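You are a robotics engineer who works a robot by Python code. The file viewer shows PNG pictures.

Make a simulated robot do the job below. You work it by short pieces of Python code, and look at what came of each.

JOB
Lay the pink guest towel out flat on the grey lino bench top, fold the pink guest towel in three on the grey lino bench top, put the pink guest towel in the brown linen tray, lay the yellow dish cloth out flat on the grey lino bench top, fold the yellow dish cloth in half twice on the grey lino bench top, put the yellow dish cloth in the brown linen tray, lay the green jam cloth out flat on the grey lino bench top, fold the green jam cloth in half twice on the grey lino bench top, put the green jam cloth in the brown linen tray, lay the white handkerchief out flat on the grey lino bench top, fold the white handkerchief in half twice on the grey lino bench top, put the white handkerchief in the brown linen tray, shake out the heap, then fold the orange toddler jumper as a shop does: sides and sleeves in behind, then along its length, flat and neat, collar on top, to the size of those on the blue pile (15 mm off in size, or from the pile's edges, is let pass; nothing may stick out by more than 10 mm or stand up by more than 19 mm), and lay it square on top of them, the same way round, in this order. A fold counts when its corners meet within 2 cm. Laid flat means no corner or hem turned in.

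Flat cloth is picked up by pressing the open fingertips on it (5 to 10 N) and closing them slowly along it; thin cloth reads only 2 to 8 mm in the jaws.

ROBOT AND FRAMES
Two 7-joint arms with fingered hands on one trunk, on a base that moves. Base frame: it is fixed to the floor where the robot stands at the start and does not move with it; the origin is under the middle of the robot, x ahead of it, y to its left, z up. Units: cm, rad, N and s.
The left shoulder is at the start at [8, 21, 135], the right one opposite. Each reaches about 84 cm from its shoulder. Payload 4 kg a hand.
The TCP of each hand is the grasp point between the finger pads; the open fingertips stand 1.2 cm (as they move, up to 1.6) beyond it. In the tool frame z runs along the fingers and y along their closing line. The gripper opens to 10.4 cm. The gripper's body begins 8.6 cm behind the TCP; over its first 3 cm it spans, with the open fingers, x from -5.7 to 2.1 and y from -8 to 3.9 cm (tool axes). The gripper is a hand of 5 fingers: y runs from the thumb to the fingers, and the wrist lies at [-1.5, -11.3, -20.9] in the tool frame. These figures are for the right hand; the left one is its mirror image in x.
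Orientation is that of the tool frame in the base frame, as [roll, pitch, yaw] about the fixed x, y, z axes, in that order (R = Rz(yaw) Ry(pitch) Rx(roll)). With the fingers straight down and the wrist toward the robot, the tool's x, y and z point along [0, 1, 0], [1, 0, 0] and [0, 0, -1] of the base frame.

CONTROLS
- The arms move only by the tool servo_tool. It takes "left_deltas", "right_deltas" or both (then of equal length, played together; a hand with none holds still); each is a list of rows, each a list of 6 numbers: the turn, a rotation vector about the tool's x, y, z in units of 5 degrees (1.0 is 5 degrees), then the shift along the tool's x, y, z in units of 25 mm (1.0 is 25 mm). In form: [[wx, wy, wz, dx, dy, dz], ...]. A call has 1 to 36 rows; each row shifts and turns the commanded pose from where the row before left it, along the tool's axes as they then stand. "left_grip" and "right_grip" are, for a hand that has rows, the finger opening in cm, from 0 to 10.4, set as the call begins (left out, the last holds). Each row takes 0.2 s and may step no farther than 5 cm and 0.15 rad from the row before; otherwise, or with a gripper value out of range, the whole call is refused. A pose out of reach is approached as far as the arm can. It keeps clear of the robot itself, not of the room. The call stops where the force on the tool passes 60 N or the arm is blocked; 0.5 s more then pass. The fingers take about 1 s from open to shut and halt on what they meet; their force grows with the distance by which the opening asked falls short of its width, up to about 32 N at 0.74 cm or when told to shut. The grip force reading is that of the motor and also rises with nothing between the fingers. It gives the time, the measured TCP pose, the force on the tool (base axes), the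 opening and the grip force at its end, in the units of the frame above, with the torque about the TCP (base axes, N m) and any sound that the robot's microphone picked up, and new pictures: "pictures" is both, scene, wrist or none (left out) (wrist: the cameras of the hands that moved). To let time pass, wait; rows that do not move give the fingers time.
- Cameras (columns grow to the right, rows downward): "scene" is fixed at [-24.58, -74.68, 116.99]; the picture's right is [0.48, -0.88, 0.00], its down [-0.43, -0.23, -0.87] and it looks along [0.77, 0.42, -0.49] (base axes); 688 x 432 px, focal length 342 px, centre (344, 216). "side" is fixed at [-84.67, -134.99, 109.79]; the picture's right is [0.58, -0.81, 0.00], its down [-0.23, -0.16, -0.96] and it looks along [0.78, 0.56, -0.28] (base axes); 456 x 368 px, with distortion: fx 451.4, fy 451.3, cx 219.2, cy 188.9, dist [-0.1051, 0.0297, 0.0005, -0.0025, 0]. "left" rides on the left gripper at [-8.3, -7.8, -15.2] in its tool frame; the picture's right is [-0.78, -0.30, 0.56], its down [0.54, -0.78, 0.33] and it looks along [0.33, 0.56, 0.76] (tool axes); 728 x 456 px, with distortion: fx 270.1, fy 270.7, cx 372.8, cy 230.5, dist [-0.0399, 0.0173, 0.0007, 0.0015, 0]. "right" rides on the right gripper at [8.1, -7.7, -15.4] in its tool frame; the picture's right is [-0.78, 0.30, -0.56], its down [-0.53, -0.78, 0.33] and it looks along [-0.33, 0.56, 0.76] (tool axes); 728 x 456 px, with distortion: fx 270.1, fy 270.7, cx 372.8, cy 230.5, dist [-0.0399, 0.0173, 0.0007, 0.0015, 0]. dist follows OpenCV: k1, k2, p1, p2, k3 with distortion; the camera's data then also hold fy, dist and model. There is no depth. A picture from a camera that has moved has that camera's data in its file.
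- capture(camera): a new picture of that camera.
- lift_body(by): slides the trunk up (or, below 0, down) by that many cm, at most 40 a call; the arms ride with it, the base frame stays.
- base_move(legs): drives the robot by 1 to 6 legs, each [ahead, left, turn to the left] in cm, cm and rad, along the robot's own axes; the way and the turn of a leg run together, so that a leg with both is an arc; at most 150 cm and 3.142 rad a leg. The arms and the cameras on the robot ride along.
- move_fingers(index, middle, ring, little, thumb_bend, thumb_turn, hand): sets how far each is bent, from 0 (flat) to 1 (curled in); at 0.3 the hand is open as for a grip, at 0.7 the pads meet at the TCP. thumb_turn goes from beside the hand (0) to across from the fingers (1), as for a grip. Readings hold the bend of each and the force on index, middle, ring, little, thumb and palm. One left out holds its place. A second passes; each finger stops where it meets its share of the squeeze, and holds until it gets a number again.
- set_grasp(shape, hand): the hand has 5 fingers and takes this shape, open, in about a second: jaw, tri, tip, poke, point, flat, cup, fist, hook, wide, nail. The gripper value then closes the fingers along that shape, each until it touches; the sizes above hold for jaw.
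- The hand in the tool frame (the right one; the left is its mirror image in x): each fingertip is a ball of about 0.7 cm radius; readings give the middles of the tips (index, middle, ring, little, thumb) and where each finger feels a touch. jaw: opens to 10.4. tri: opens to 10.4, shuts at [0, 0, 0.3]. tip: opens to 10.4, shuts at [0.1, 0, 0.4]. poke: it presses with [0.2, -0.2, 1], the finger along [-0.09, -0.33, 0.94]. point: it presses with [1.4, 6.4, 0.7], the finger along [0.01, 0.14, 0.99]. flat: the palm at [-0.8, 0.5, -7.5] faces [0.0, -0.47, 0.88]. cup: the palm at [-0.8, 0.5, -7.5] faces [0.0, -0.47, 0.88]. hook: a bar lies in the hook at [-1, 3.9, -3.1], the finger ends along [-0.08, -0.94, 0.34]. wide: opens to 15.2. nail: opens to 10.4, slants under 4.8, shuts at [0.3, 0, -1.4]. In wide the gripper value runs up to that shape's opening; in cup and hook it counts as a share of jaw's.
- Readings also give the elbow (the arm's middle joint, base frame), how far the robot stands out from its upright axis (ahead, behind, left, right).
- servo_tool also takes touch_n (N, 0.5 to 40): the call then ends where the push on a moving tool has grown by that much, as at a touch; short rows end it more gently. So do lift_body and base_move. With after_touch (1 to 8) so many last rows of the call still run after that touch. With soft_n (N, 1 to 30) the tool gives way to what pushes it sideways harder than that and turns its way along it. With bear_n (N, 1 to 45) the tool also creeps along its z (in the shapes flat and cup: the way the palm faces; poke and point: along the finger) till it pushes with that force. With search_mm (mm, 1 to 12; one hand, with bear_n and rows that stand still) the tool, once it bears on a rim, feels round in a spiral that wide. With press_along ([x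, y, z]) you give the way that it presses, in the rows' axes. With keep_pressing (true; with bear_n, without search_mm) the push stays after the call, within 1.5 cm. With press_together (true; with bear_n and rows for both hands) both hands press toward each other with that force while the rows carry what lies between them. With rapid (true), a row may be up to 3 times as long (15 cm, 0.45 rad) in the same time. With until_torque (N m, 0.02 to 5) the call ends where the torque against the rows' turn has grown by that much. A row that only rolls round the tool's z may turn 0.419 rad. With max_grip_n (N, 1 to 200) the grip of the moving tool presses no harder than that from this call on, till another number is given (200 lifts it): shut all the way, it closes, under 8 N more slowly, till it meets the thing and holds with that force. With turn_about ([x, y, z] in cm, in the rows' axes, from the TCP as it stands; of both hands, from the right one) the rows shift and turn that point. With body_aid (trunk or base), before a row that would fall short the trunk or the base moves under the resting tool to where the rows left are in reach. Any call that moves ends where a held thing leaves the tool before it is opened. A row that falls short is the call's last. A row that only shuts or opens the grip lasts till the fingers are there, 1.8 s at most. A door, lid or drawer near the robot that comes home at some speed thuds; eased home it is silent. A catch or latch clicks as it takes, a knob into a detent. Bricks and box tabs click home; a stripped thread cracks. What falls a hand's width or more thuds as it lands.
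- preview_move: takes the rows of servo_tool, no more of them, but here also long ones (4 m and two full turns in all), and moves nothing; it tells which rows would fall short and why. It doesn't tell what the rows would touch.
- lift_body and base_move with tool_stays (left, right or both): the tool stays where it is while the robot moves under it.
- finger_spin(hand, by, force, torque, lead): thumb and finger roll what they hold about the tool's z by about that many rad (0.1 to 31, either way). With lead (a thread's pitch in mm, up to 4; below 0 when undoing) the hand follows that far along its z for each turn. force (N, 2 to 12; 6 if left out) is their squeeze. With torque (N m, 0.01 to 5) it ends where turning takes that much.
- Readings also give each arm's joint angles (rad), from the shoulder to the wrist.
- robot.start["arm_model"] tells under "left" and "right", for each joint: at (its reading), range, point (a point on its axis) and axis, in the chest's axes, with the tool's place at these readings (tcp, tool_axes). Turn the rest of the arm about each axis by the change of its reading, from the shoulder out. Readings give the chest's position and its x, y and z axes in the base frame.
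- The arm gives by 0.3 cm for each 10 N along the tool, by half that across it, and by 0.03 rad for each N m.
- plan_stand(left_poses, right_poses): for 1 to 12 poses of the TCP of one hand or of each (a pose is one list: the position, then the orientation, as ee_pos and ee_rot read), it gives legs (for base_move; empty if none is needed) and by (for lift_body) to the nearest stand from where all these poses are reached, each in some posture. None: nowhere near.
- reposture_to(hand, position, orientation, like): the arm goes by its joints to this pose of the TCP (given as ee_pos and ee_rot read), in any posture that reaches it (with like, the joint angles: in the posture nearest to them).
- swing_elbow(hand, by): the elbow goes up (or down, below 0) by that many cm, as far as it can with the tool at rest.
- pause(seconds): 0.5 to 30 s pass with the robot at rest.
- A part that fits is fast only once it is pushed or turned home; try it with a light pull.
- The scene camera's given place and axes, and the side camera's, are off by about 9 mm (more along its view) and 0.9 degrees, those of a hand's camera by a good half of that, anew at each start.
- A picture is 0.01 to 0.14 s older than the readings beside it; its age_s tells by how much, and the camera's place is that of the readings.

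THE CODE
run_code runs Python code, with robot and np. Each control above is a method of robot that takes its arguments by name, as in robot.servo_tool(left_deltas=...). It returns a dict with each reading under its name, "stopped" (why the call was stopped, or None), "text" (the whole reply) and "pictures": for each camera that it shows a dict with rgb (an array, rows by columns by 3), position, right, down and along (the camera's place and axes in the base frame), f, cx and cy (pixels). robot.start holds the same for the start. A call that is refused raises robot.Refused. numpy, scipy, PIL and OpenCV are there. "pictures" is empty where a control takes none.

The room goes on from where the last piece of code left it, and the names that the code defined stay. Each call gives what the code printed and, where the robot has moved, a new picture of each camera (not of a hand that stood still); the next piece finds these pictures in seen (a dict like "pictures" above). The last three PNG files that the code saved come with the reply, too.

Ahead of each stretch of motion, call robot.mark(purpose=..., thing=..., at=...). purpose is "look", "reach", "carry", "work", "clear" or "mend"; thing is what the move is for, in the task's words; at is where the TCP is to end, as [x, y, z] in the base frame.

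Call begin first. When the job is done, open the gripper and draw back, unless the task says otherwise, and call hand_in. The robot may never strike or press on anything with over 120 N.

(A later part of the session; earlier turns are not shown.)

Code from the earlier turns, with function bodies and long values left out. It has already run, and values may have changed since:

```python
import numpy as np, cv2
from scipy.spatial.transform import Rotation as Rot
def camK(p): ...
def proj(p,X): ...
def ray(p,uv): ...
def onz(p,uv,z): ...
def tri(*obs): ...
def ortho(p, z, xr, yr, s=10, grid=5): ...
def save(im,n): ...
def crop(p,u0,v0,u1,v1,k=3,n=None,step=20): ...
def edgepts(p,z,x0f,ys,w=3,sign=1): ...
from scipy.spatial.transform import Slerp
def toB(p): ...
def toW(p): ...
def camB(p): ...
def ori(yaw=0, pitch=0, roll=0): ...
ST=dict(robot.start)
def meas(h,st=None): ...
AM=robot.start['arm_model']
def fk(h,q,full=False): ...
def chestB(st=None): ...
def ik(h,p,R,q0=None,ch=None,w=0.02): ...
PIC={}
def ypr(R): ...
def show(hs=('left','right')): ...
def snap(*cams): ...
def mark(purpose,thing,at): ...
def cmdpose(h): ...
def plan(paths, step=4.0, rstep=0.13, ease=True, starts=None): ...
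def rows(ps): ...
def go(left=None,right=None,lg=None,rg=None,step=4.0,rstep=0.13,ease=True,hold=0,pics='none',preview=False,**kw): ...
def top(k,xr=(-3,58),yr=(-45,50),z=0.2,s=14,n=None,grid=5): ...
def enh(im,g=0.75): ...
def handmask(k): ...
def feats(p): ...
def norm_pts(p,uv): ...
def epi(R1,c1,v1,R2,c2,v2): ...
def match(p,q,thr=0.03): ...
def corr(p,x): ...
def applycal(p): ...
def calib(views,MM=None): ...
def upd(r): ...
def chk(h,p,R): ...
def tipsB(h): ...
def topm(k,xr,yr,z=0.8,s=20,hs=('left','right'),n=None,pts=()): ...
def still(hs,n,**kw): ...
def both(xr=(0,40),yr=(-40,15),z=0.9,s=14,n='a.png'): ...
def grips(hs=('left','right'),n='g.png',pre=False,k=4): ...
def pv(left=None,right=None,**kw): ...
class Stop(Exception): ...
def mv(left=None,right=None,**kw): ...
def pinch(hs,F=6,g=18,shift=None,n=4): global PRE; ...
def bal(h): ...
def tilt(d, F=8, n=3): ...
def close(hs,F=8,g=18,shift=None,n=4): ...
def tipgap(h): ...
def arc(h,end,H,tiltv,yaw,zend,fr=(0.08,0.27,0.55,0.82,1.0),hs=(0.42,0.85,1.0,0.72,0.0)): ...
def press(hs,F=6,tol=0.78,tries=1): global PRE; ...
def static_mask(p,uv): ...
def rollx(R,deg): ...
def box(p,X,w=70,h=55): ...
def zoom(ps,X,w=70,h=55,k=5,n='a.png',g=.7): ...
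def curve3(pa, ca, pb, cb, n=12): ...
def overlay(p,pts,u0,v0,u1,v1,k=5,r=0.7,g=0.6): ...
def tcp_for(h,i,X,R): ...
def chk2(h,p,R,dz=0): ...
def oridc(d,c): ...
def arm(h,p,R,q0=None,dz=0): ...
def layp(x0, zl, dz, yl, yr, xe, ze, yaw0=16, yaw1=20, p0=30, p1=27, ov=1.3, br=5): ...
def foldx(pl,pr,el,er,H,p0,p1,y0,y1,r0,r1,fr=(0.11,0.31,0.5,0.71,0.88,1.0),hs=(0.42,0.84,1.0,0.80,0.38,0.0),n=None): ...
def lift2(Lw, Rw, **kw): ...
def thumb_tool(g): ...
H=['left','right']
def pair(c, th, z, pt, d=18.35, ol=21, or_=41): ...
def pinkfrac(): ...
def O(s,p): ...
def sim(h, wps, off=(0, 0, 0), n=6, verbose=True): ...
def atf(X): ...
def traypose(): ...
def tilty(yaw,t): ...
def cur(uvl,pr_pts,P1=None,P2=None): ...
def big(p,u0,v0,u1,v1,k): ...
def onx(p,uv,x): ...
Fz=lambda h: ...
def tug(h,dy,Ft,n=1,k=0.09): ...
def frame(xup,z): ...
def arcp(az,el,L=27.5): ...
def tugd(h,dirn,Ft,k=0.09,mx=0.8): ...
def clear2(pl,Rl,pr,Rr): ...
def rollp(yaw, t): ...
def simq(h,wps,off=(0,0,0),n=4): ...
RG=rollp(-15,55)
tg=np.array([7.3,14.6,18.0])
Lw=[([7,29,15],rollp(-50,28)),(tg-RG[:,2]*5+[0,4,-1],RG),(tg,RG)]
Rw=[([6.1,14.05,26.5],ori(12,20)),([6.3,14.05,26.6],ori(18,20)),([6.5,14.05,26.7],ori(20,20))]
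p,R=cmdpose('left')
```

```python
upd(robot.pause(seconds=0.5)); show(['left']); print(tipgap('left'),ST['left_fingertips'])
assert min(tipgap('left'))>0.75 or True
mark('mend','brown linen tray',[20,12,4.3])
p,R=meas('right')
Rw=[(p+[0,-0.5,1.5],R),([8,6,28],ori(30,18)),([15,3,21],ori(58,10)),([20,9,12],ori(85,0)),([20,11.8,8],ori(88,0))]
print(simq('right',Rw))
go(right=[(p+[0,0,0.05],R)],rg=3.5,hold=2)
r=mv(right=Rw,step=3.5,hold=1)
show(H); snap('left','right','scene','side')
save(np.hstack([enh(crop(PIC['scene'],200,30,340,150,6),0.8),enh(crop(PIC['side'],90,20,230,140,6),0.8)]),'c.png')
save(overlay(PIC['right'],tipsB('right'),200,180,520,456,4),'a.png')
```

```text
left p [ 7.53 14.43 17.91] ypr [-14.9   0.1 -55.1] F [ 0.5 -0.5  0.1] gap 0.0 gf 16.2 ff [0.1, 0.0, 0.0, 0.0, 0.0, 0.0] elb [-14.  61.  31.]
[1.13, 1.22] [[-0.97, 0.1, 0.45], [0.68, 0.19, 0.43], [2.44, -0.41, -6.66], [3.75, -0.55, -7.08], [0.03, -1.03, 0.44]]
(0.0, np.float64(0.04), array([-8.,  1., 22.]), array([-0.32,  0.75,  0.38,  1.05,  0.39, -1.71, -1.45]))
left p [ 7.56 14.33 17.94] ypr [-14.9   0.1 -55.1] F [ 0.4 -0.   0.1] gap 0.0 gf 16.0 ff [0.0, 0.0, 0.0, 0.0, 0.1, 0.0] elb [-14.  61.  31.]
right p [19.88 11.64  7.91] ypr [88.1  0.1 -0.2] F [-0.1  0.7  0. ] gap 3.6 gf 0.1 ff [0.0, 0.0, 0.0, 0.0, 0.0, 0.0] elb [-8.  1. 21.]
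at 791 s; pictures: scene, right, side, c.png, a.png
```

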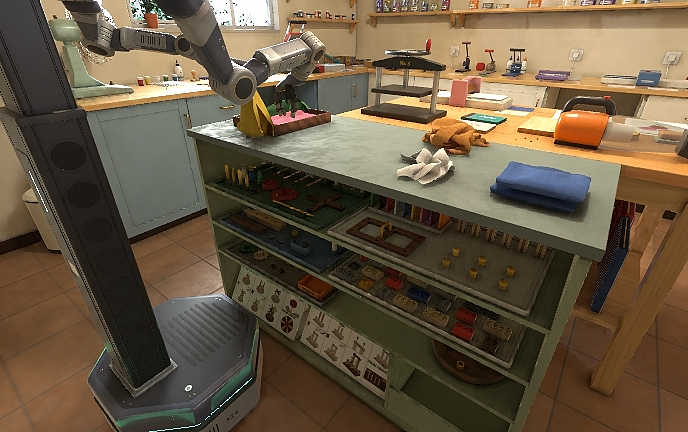

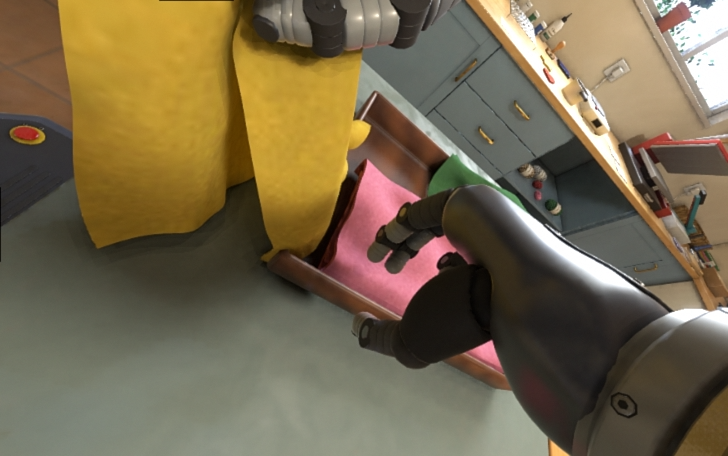

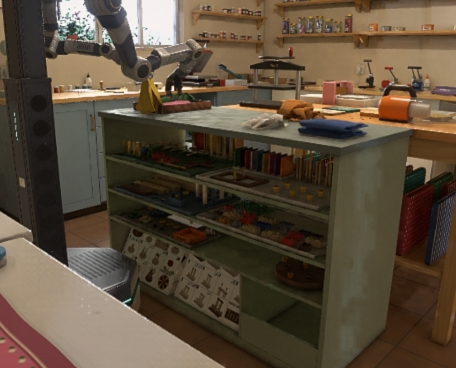

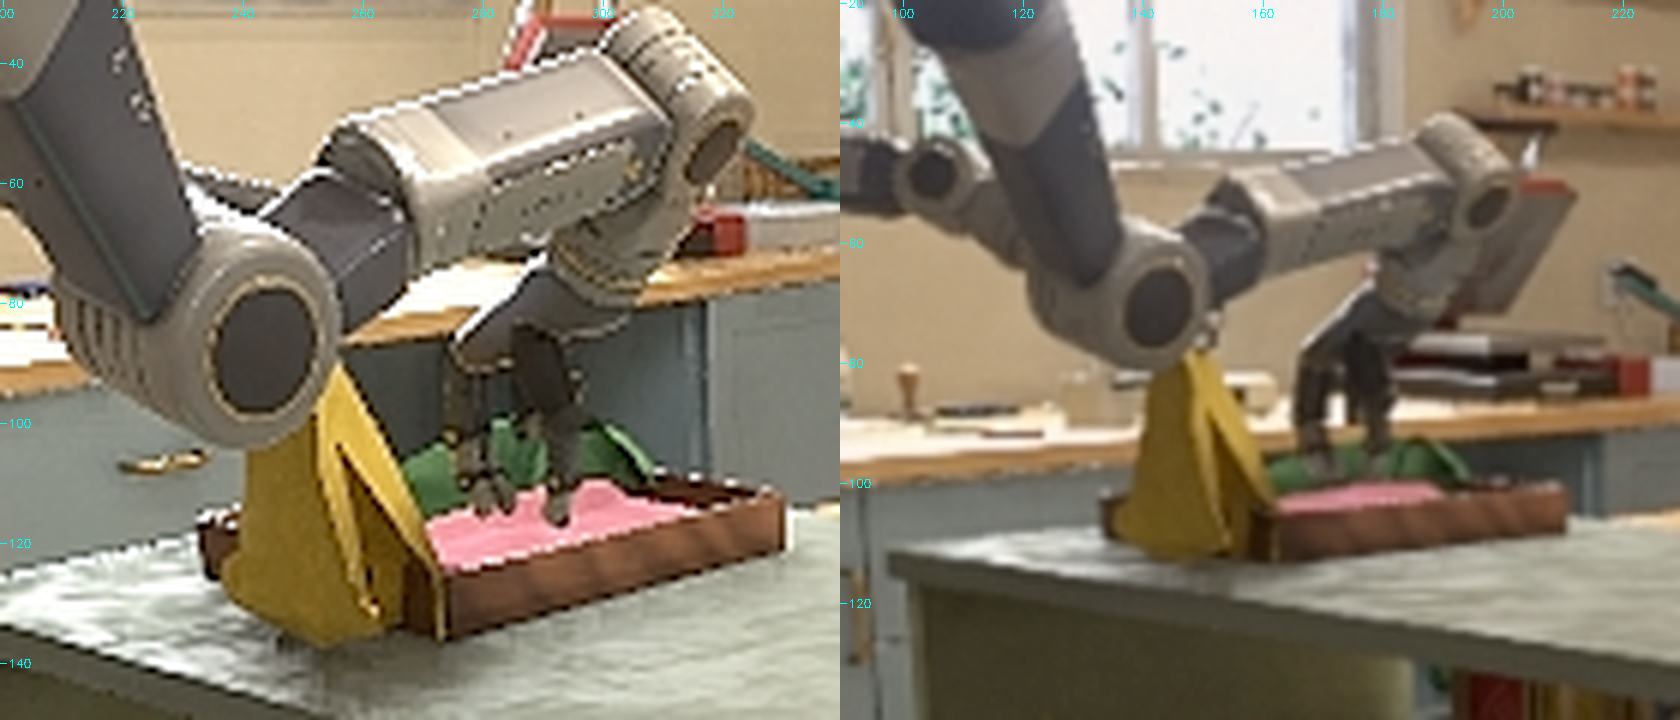

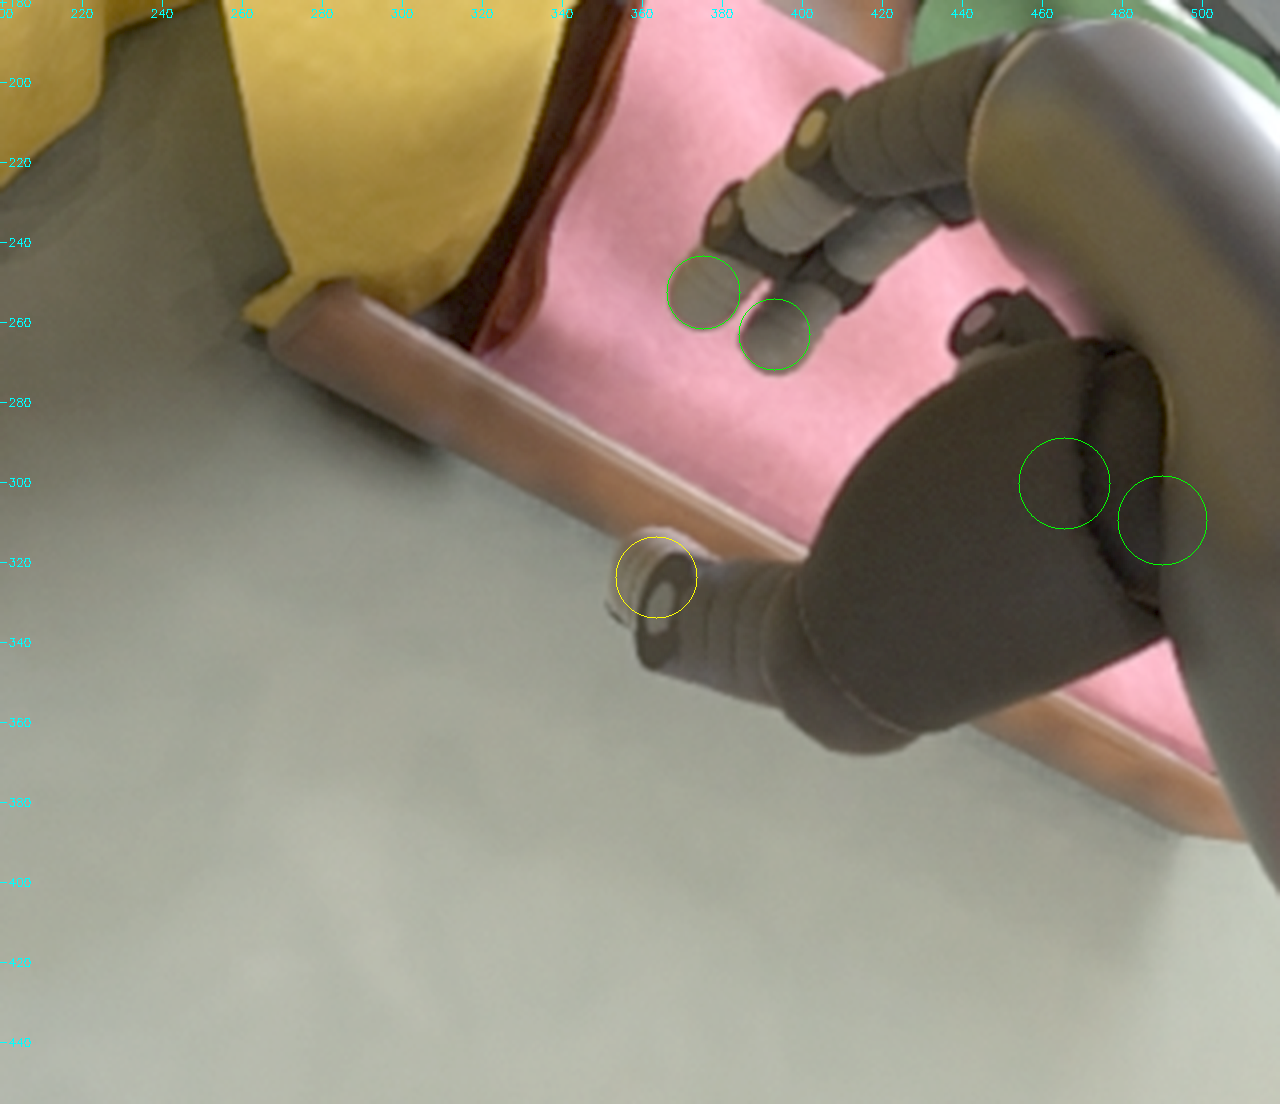

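```python
Pl,Pr,Ps,Pd=PIC['left'],PIC['right'],PIC['scene'],PIC['side']
save(enh(crop(Pr,245,215,345,295,14),0.55),'a.png')
for uv in[(286,252),(322,270),(400,318),(500,370)]: print(uv,[onz(Pr,uv,z).round(2).tolist() for z in(5.0,5.3)])
for uv in[(268,266),(340,310),(490,385),(260.5,258)]: print(uv,onz(Pr,uv,0.6).round(2),onz(Pr,uv,1.2).round(2))
```

```text
(286, 252) [[13.69, 11.87, 5.0], [13.65, 11.75, 5.3]]
(322, 270) [[16.61, 11.97, 5.0], [16.52, 11.84, 5.3]]
(400, 318) [[24.36, 11.49, 5.0], [24.15, 11.38, 5.3]]
(500, 370) [[37.79, 11.49, 5.0], [37.35, 11.37, 5.3]]
(268, 266) [13.54 11.87  0.6 ] [13.47 11.67  1.2 ]
(340, 310) [20.93 11.25  0.6 ] [20.67 11.07  1.2 ]
(490, 385) [42.38 10.99  0.6 ] [41.55 10.81  1.2 ]
(260.5, 258) [12.7  12.18  0.6 ] [12.66 11.97  1.2 ]
at 791 s; pictures: a.png
```

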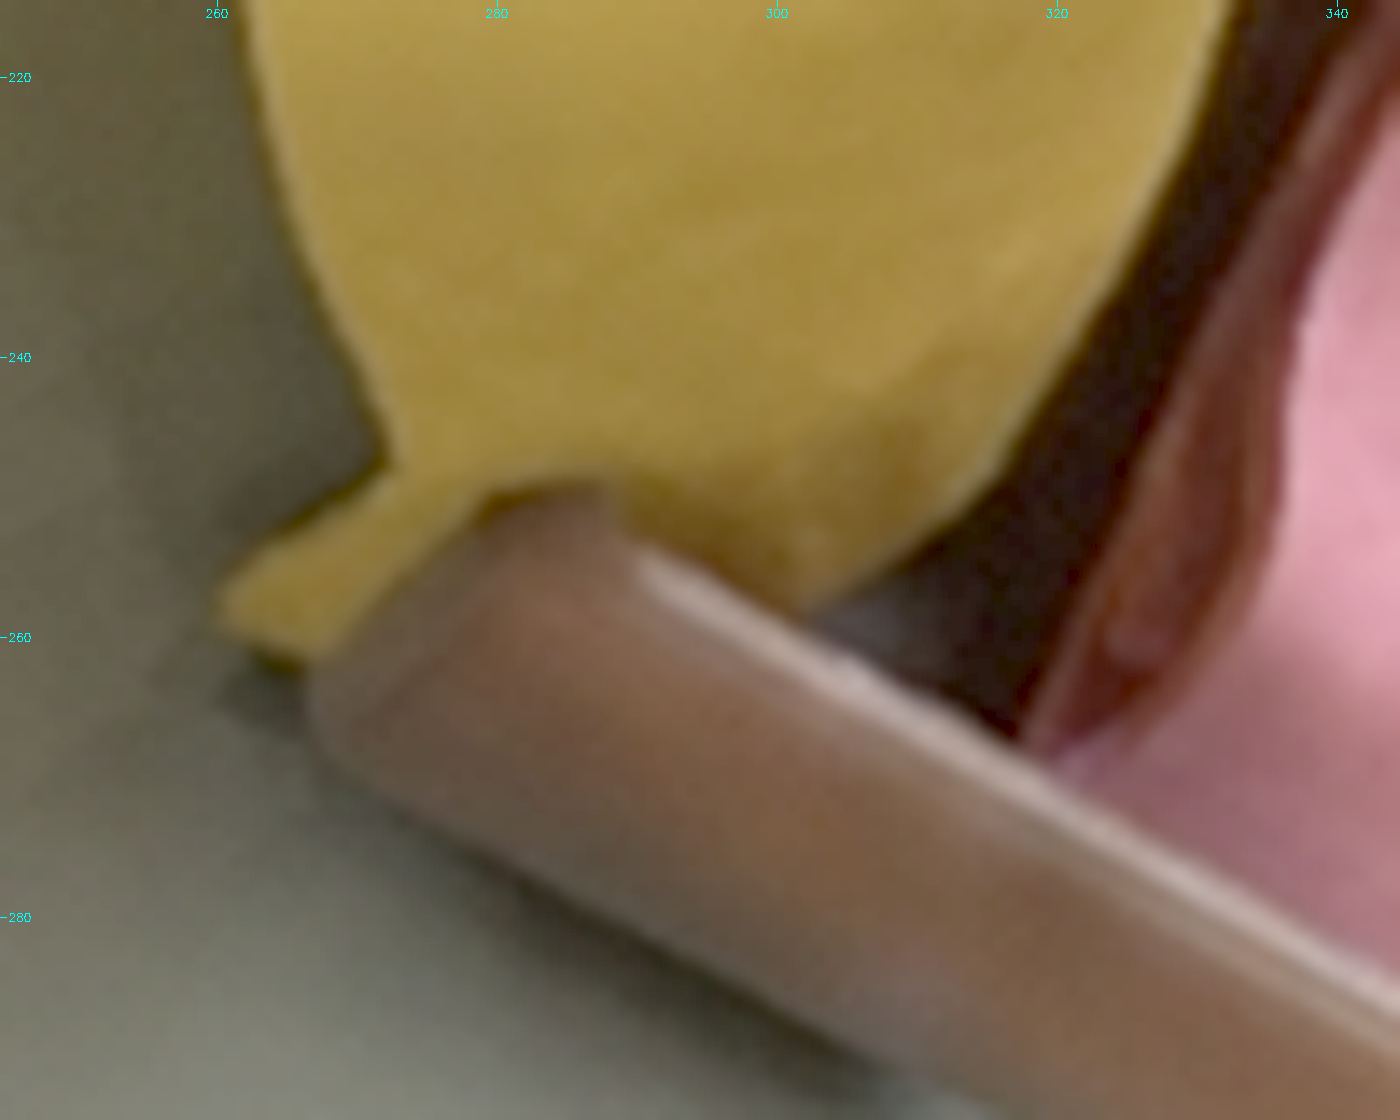

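```python
Rw=[([19.3,11.8,4.2],ori(88.4,0))]
Lw=[([11.3,15.2,18.2],RG)]
r=mv(left=Lw,right=Rw,step=1.2,rg=2.6)
show(H)
p,R=cmdpose('right')
r=upd(robot.servo_tool(right_deltas=[[0.]*6]*7,right_grip=0,max_grip_n=30))
show(H); print(tipgap('right'),tipsB('right').round(1))
snap('left','right','scene','side')
save(np.hstack([enh(crop(PIC['scene'],200,30,340,150,6),0.8),enh(crop(PIC['side'],90,20,230,140,6),0.8)]),'c.png')
```

```text
left p [11.35 15.26 18.21] ypr [-14.9   0.1 -55.1] F [-0.1 -0.2 -1. ] gap 0.0 gf 15.7 ff [0.0, 0.0, 0.0, 0.1, 0.0, 0.1] elb [-11.  60.  33.]
right p [19.34 12.17  4.2 ] ypr [88.1  0.1 -0.2] F [ 0.6 -0.   0.6] gap 2.47 gf 0.1 ff [0.0, 0.1, 0.1, 0.1, 0.1, 0.0] elb [-10.   1.  21.]
left p [11.33 15.27 18.26] ypr [-14.9   0.1 -55.1] F [-0.4 -0.7  0.2] gap 0.0 gf 15.9 ff [0.0, 0.0, 0.0, 0.0, 0.0, 0.1] elb [-11.  61.  33.]
right p [19.3  12.16  4.22] ypr [88.4  0.   0.3] F [-0.   0.2  1.4] gap 0.0 gf 30.0 ff [15.8, 14.5, 0.1, 0.1, 30.9, 0.0] elb [-9.  1. 21.]
[1.49, 1.49] [[18.4 12.4  3.8]
 [20.2 12.3  3.9]
 [21.8 11.5 10.8]
 [22.9 11.3 11.1]
 [19.2 10.8  3.8]]
at 796 s; pictures: scene, right, left, side, c.png
```

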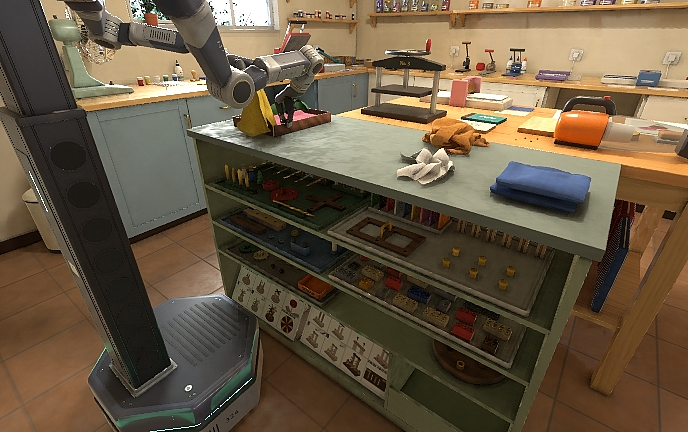

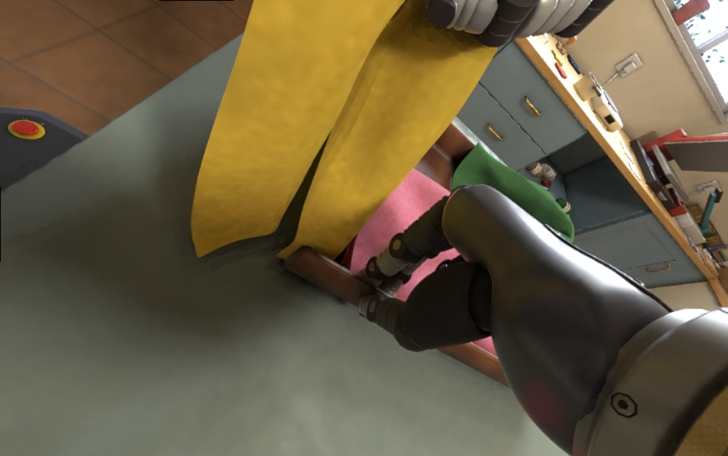

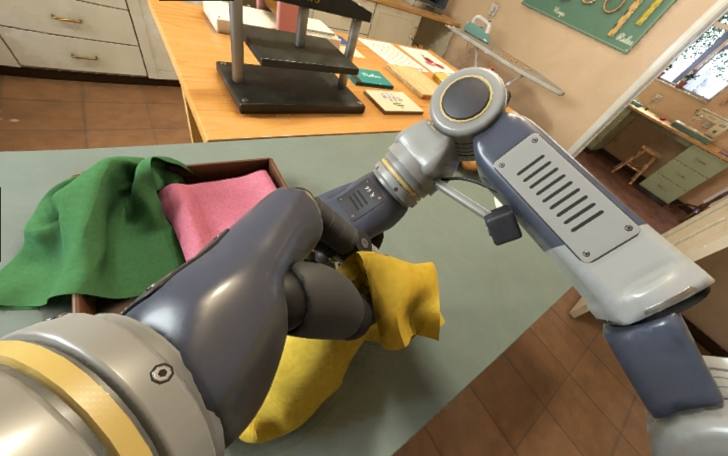

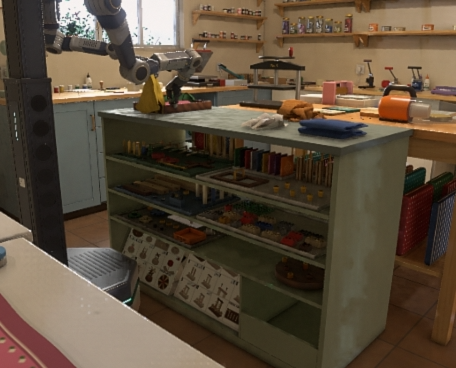

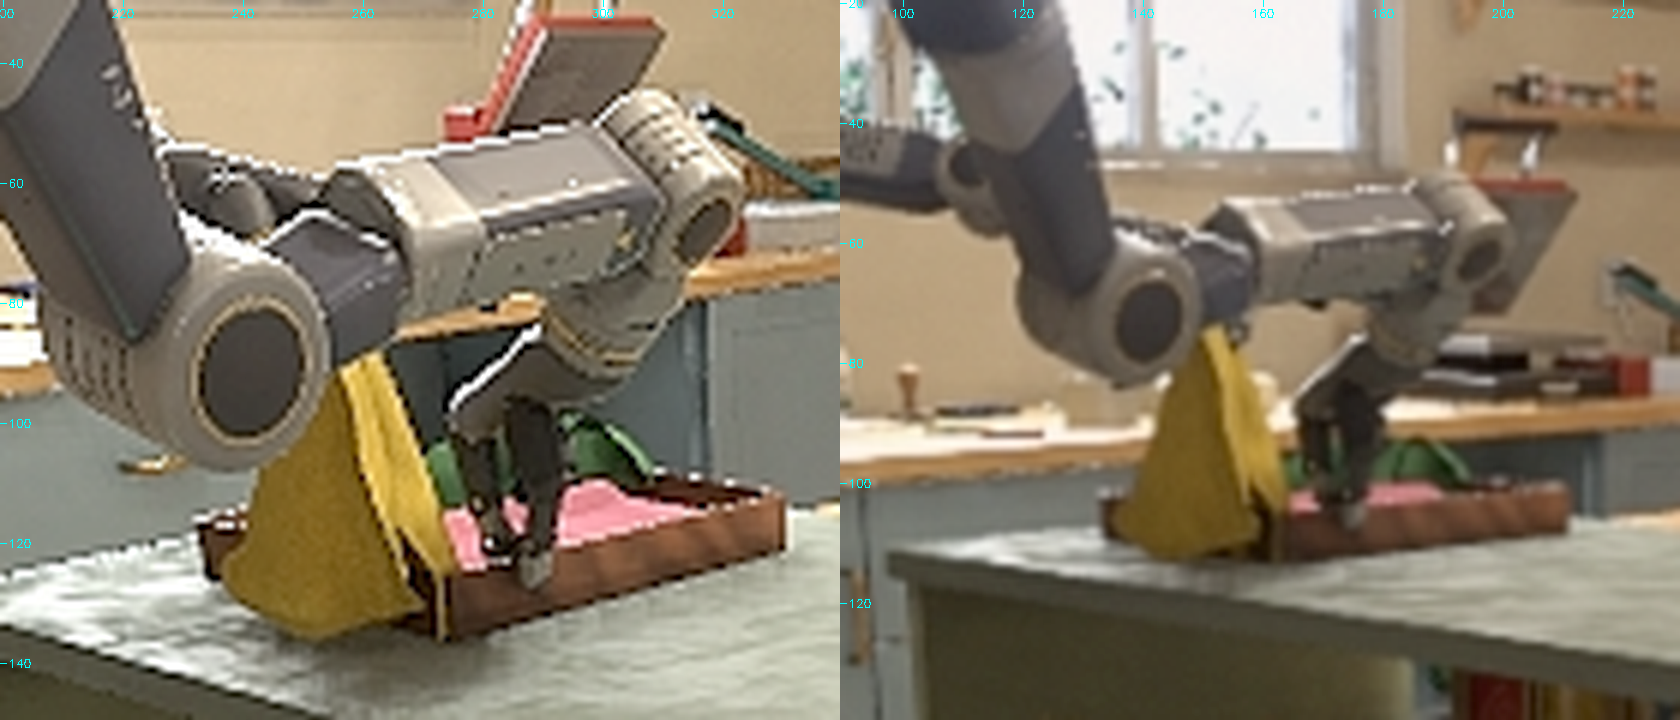

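```python
mark('mend','yellow dish cloth',[11,16,23])
still(['right'],5,bear_n=22,keep_pressing=True)
show(H); snap('right'); Z0=PIC['right']
r=upd(robot.servo_tool(left_deltas=[[0.]*6]*2,left_grip=0,max_grip_n=32)); print(r['stopped'],tipgap('left'))
dn=[-0.15,0.18,0.97]
for i in range(7):
    T=tugd('left',dn,19,k=0.075,mx=0.9)
    if T>16 or ST.get('stopped'): break
snap('right','scene','side'); Z1=PIC['right']
save(np.hstack([enh(crop(Z,255,200,365,300,8),0.55) for Z in(Z0,Z1)]),'a.png')
```

```text
left p [11.24 15.26 18.24] ypr [-14.8   0.2 -55.1] F [-0.4  1.4  0. ] gap 0.0 gf 16.4 ff [0.1, 0.0, 0.1, 0.0, 0.0, 0.0] elb [-11.  60.  33.]
right p [19.25 12.02  4.19] ypr [88.3  0.2 -0.1] F [-3.6 -2.6 22.5] gap 0.0 gf 29.6 ff [15.2, 15.8, 0.0, 0.0, 35.2, 0.0] elb [-9.  1. 21.]
None [1.03, 1.19]
799.3 [11.19 15.3  18.96] [ 0.4  0.4 -1.5] hold [-5. -3. 23.] [1.03, 1.19] None
801.0 [11.13 15.56 19.6 ] [ 0.6 -0.4 -5.1] hold [-1.  1.  3.] [0.75, 1.03] stopped in row 4 (left hand): the force on the tool passed its limit at 109 N (the readings are from after the stop); the commanded pose is now the measured one
at 802 s; hardest force stop 109 N; pictures: scene, left, side, a.png
```

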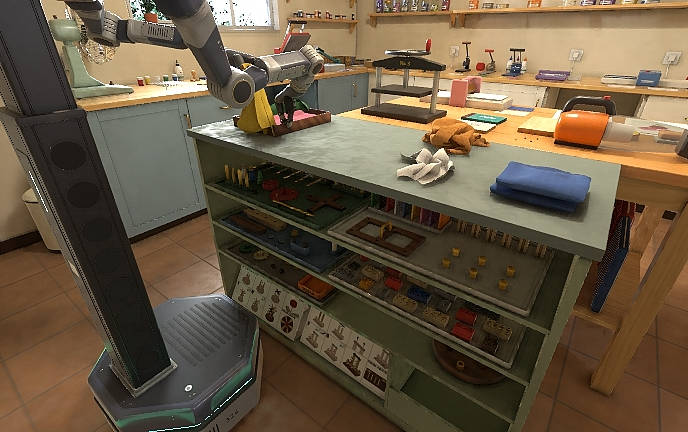

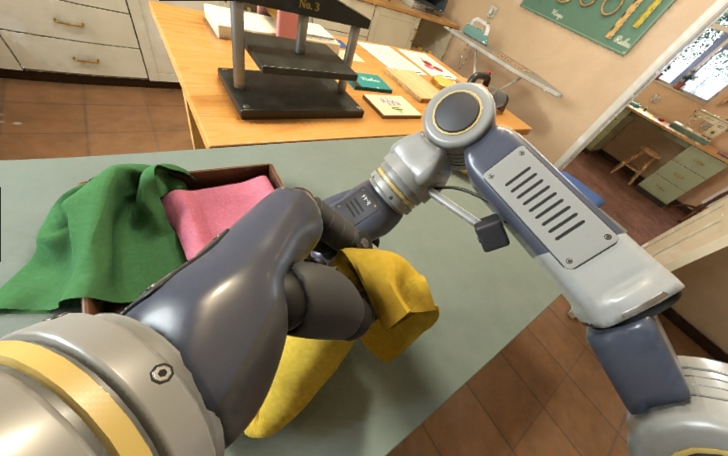

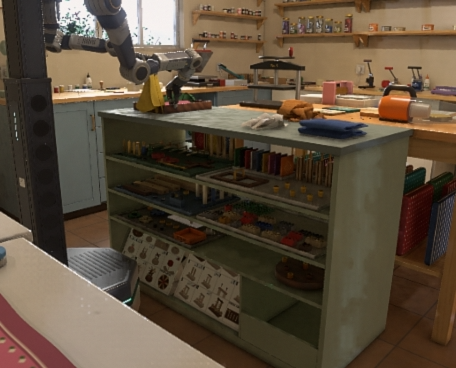

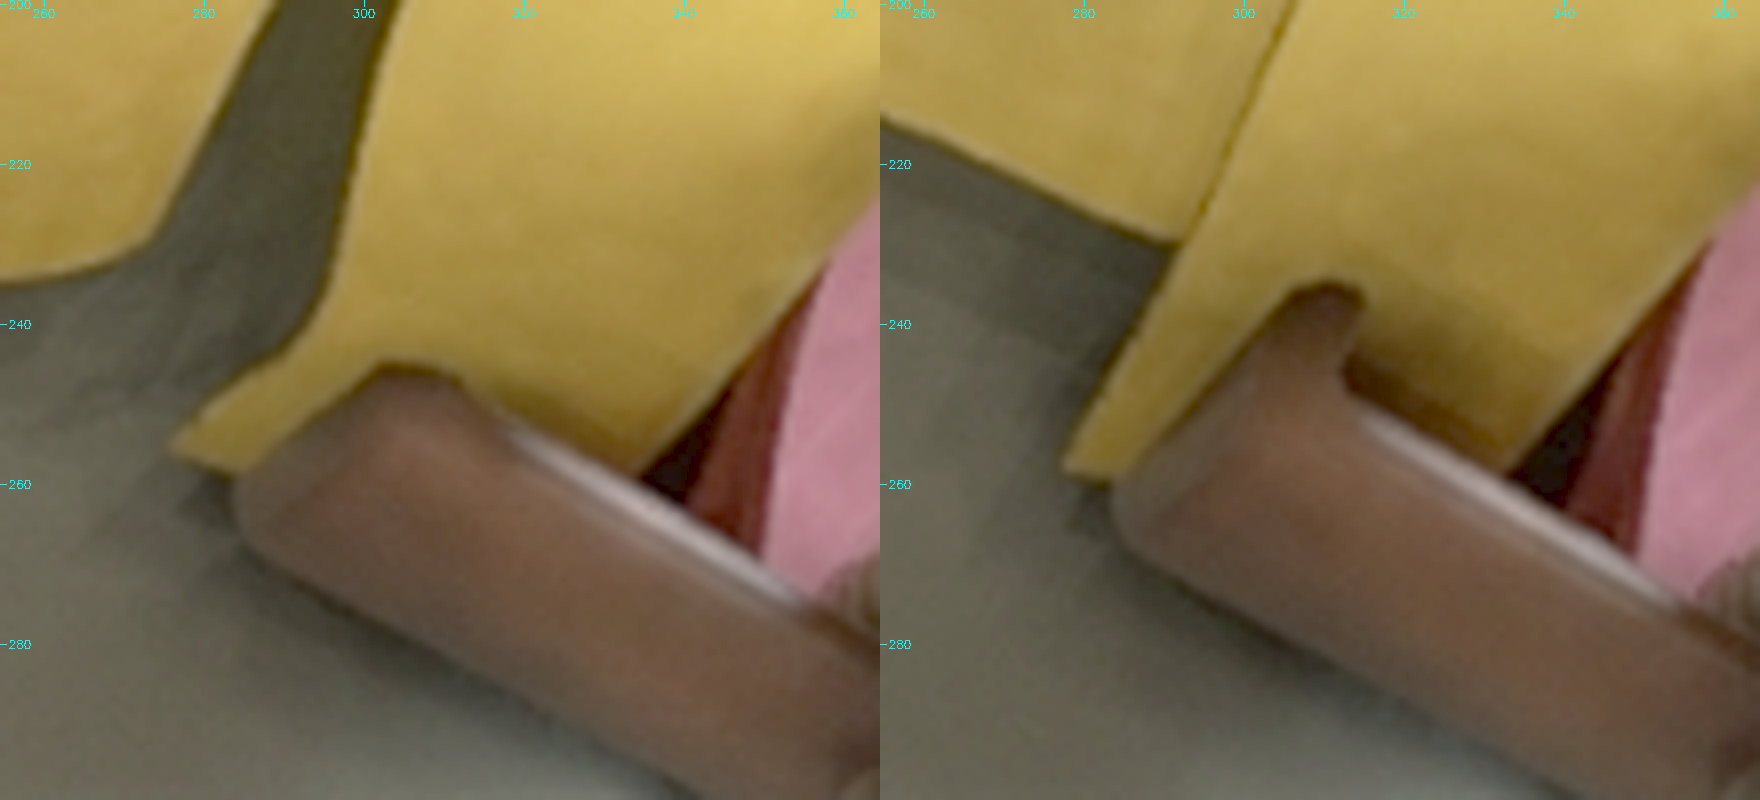

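```python
r=upd(robot.servo_tool(left_deltas=[[0.]*6]*3,left_grip=0,max_grip_n=13)); print(r['stopped'],tipgap('left'))
show(H); print([l for l in r['text'].split('\n') if 'stops' in l])
snap('right','left','scene','side'); Z2=PIC['right']
save(np.hstack([enh(crop(Z,255,200,365,300,8),0.55) for Z in(Z1,Z2)]),'a.png')
save(np.hstack([enh(crop(PIC['scene'],220,80,300,145,10),0.7),enh(crop(PIC['side'],120,65,185,118,12),0.7)[:650]]) if False else enh(crop(PIC['scene'],220,80,300,145,12),0.7),'c.png')
```

```text
stopped in row 3 (left hand): the force on the tool passed its limit at 101 N (the readings are from after the stop); the commanded pose is now the measured one [1.12, 1.1]
left p [11.18 15.55 19.55] ypr [-14.8   0.1 -55.1] F [ 1.1 -0.  -2.9] gap 0.0 gf 18.3 ff [0.1, 0.0, 0.0, 0.0, 0.0, 0.0] elb [-12.  61.  34.]
right p [19.57 12.15  4.33] ypr [88.4  0.1  0.1] F [0.  0.6 2.1] gap 0.0 gf 29.5 ff [15.7, 15.2, 0.0, 0.0, 30.9, 0.0] elb [-9.  1. 21.]
STOPPED stopped in row 3 (left hand): the force on the tool passed its limit at 101 N (the readings are from after the stop); the commanded pose is now the measured one
['stops so far: 3, the hardest at 109 N']
at 805 s; hardest force stop 101 N; pictures: scene, side, a.png, c.png
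```

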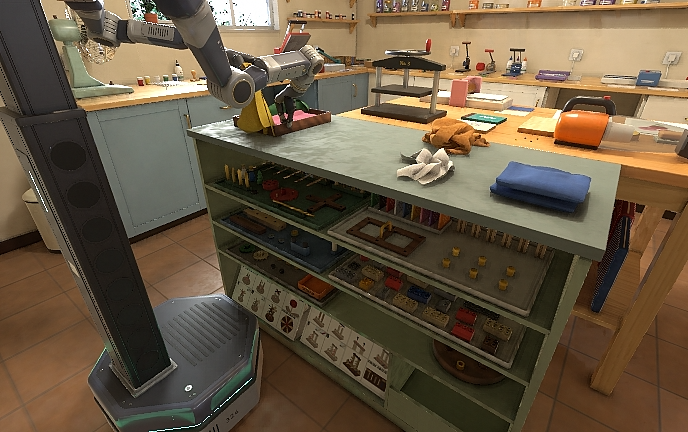

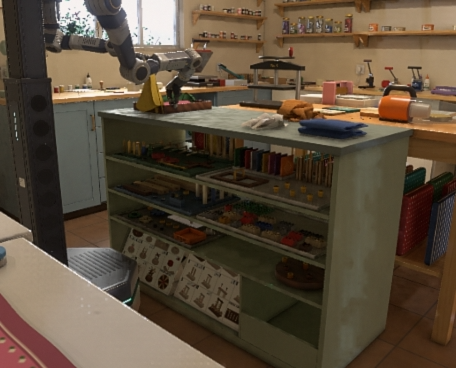

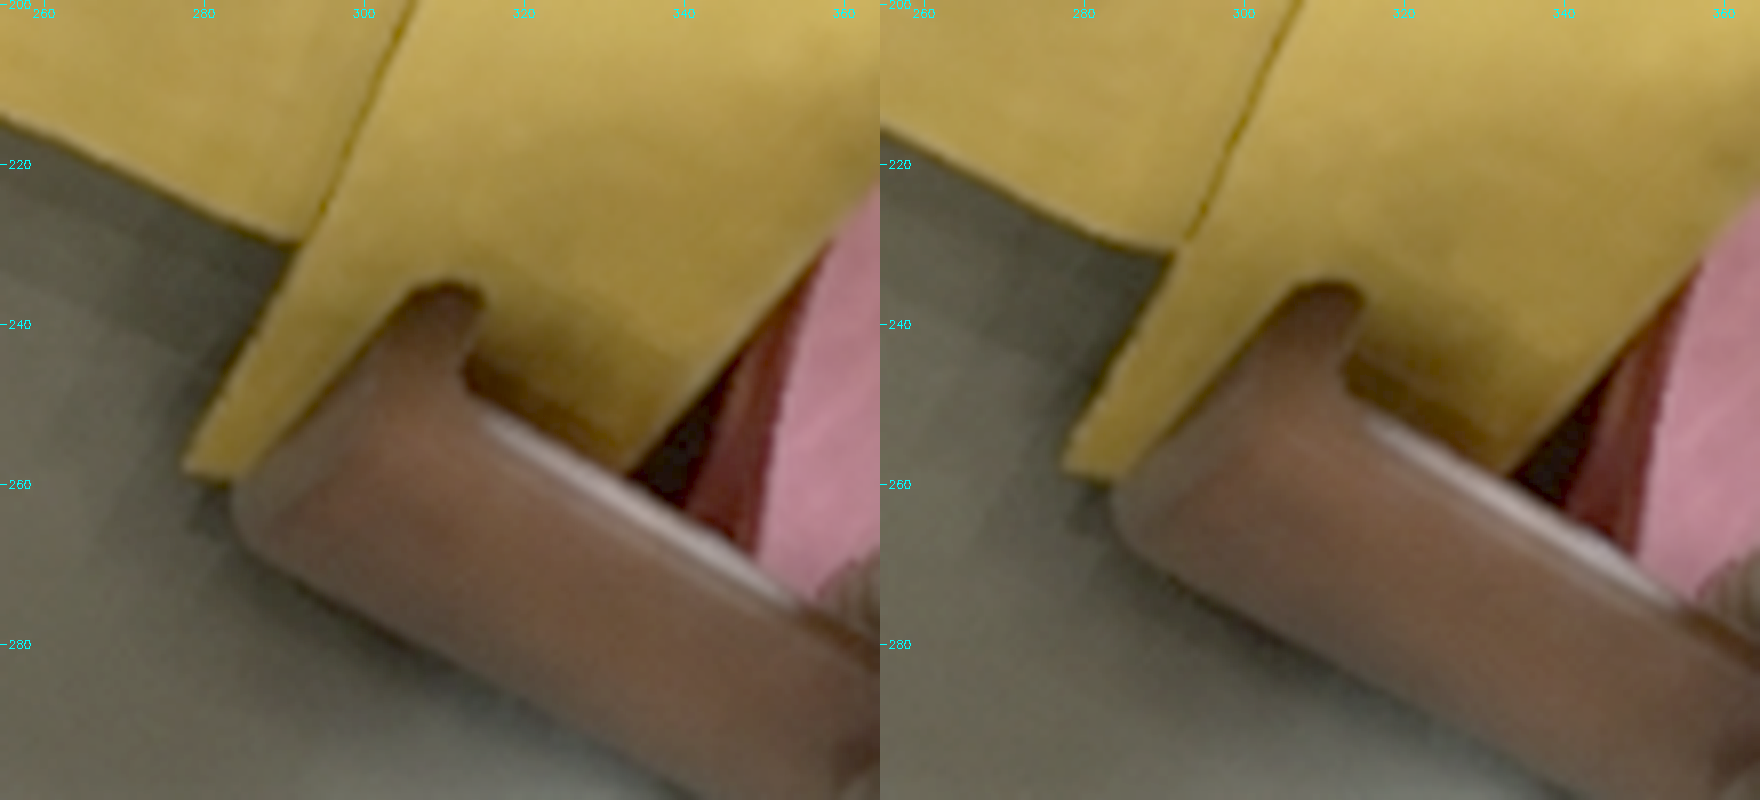

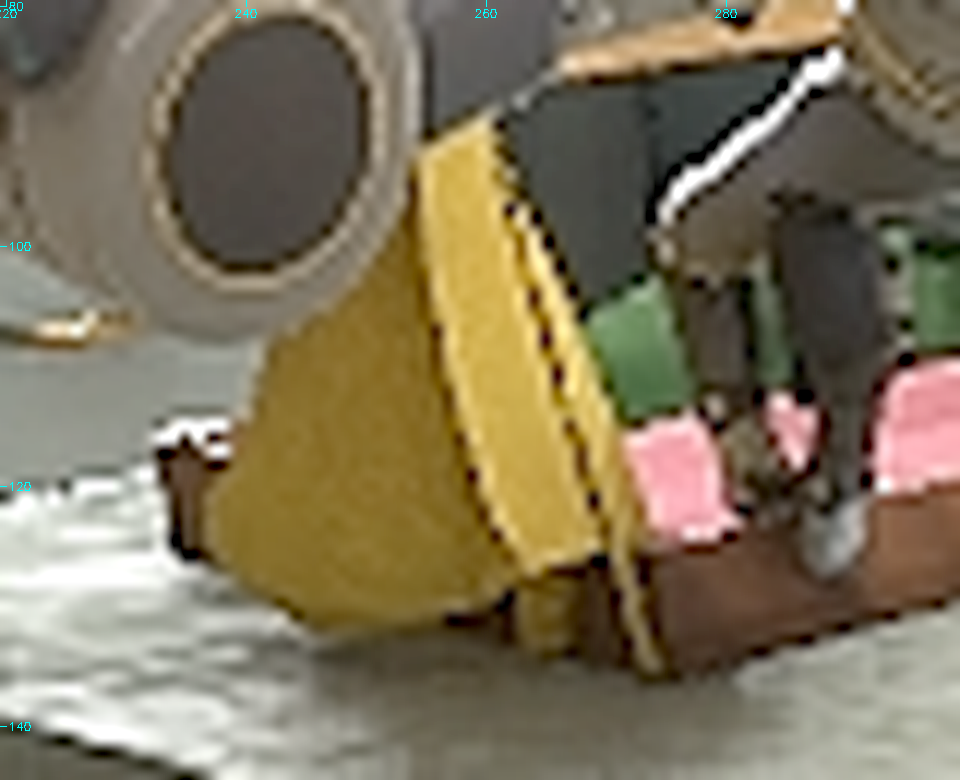

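```python
r=upd(robot.servo_tool(left_deltas=[[0.]*6]*4,left_grip=0,max_grip_n=11)); print(r['stopped'],tipgap('left'))
show(H); print([l for l in r['text'].split('\n') if 'stops' in l])
```

```text
None [1.22, 0.99]
left p [11.2  15.56 19.41] ypr [-14.8   0.2 -54.9] F [ 0.5  0.3 -2.8] gap 0.0 gf 11.3 ff [0.0, 0.1, 0.0, 0.0, 0.0, 0.0] elb [-12.  61.  34.]
right p [19.57 12.15  4.33] ypr [88.4  0.1  0.1] F [-0.9  1.1  1.9] gap 0.0 gf 29.9 ff [15.7, 15.1, 0.0, 0.0, 30.9, 0.0] elb [-9.  1. 21.]
['stops so far: 3, the hardest at 109 N']
at 806 s; pictures: scene, side
```

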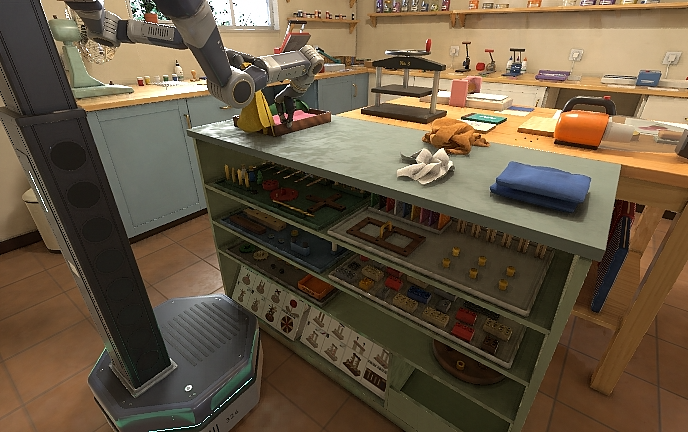

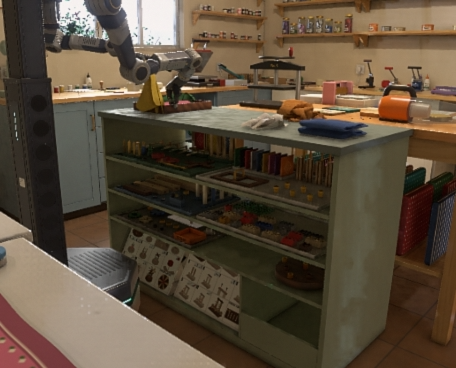

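```python
def rotabout(p,R,c,ax,deg):
    Q=Rot.from_rotvec(np.radians(deg)*np.array(ax,float)/np.linalg.norm(ax)).as_matrix(); c=np.array(c,float)
    return c+Q@(np.array(p)-c),Q@R
HOLD0=cmdpose('right'); axl=[np.cos(np.radians(-1.6)),np.sin(np.radians(-1.6)),0]; cl=[19.9,35.7,0.55]
Rw=[rotabout(*HOLD0,cl,axl,-a) for a in(3.5,7)]
print([w[0].round(2) for w in Rw])
mark('mend','brown linen tray',Rw[-1][0])
pl,Rl=cmdpose('left')
r=mv(left=[(pl+[0,-0.3,-0.2],Rl),(pl+[0,-0.6,0],Rl)],right=Rw,step=0.6,hold=3)
show(H)
snap('right','left','scene','side'); Z3=PIC['right']
save(np.hstack([enh(crop(Z,245,190,365,300,8),0.55) for Z in(Z0,Z3)]),'a.png')
save(np.hstack([enh(crop(PIC['scene'],220,80,300,145,12),0.7),enh(crop(PIC['side'],120,70,185,122,15),0.7)]),'c.png')
```

```text
[array([19.58, 12.42,  5.76]), array([19.59, 12.78,  7.17])]
left p [11.05 14.88 19.69] ypr [-14.7   0.2 -55.2] F [ 0.1 -0.6 -0.1] gap 0.0 gf 10.8 ff [0.0, 0.0, 0.1, 0.0, 0.1, 0.0] elb [-11.  61.  34.]
right p [19.54 12.8   7.21] ypr [88.3 -6.5  0.1] F [ 0.5 -0.  -1.6] gap 0.0 gf 29.9 ff [15.2, 14.0, 0.1, 0.1, 30.2, 0.0] elb [-8.  2. 21.]
at 809 s; pictures: scene, right, left, side, a.png, c.png
```

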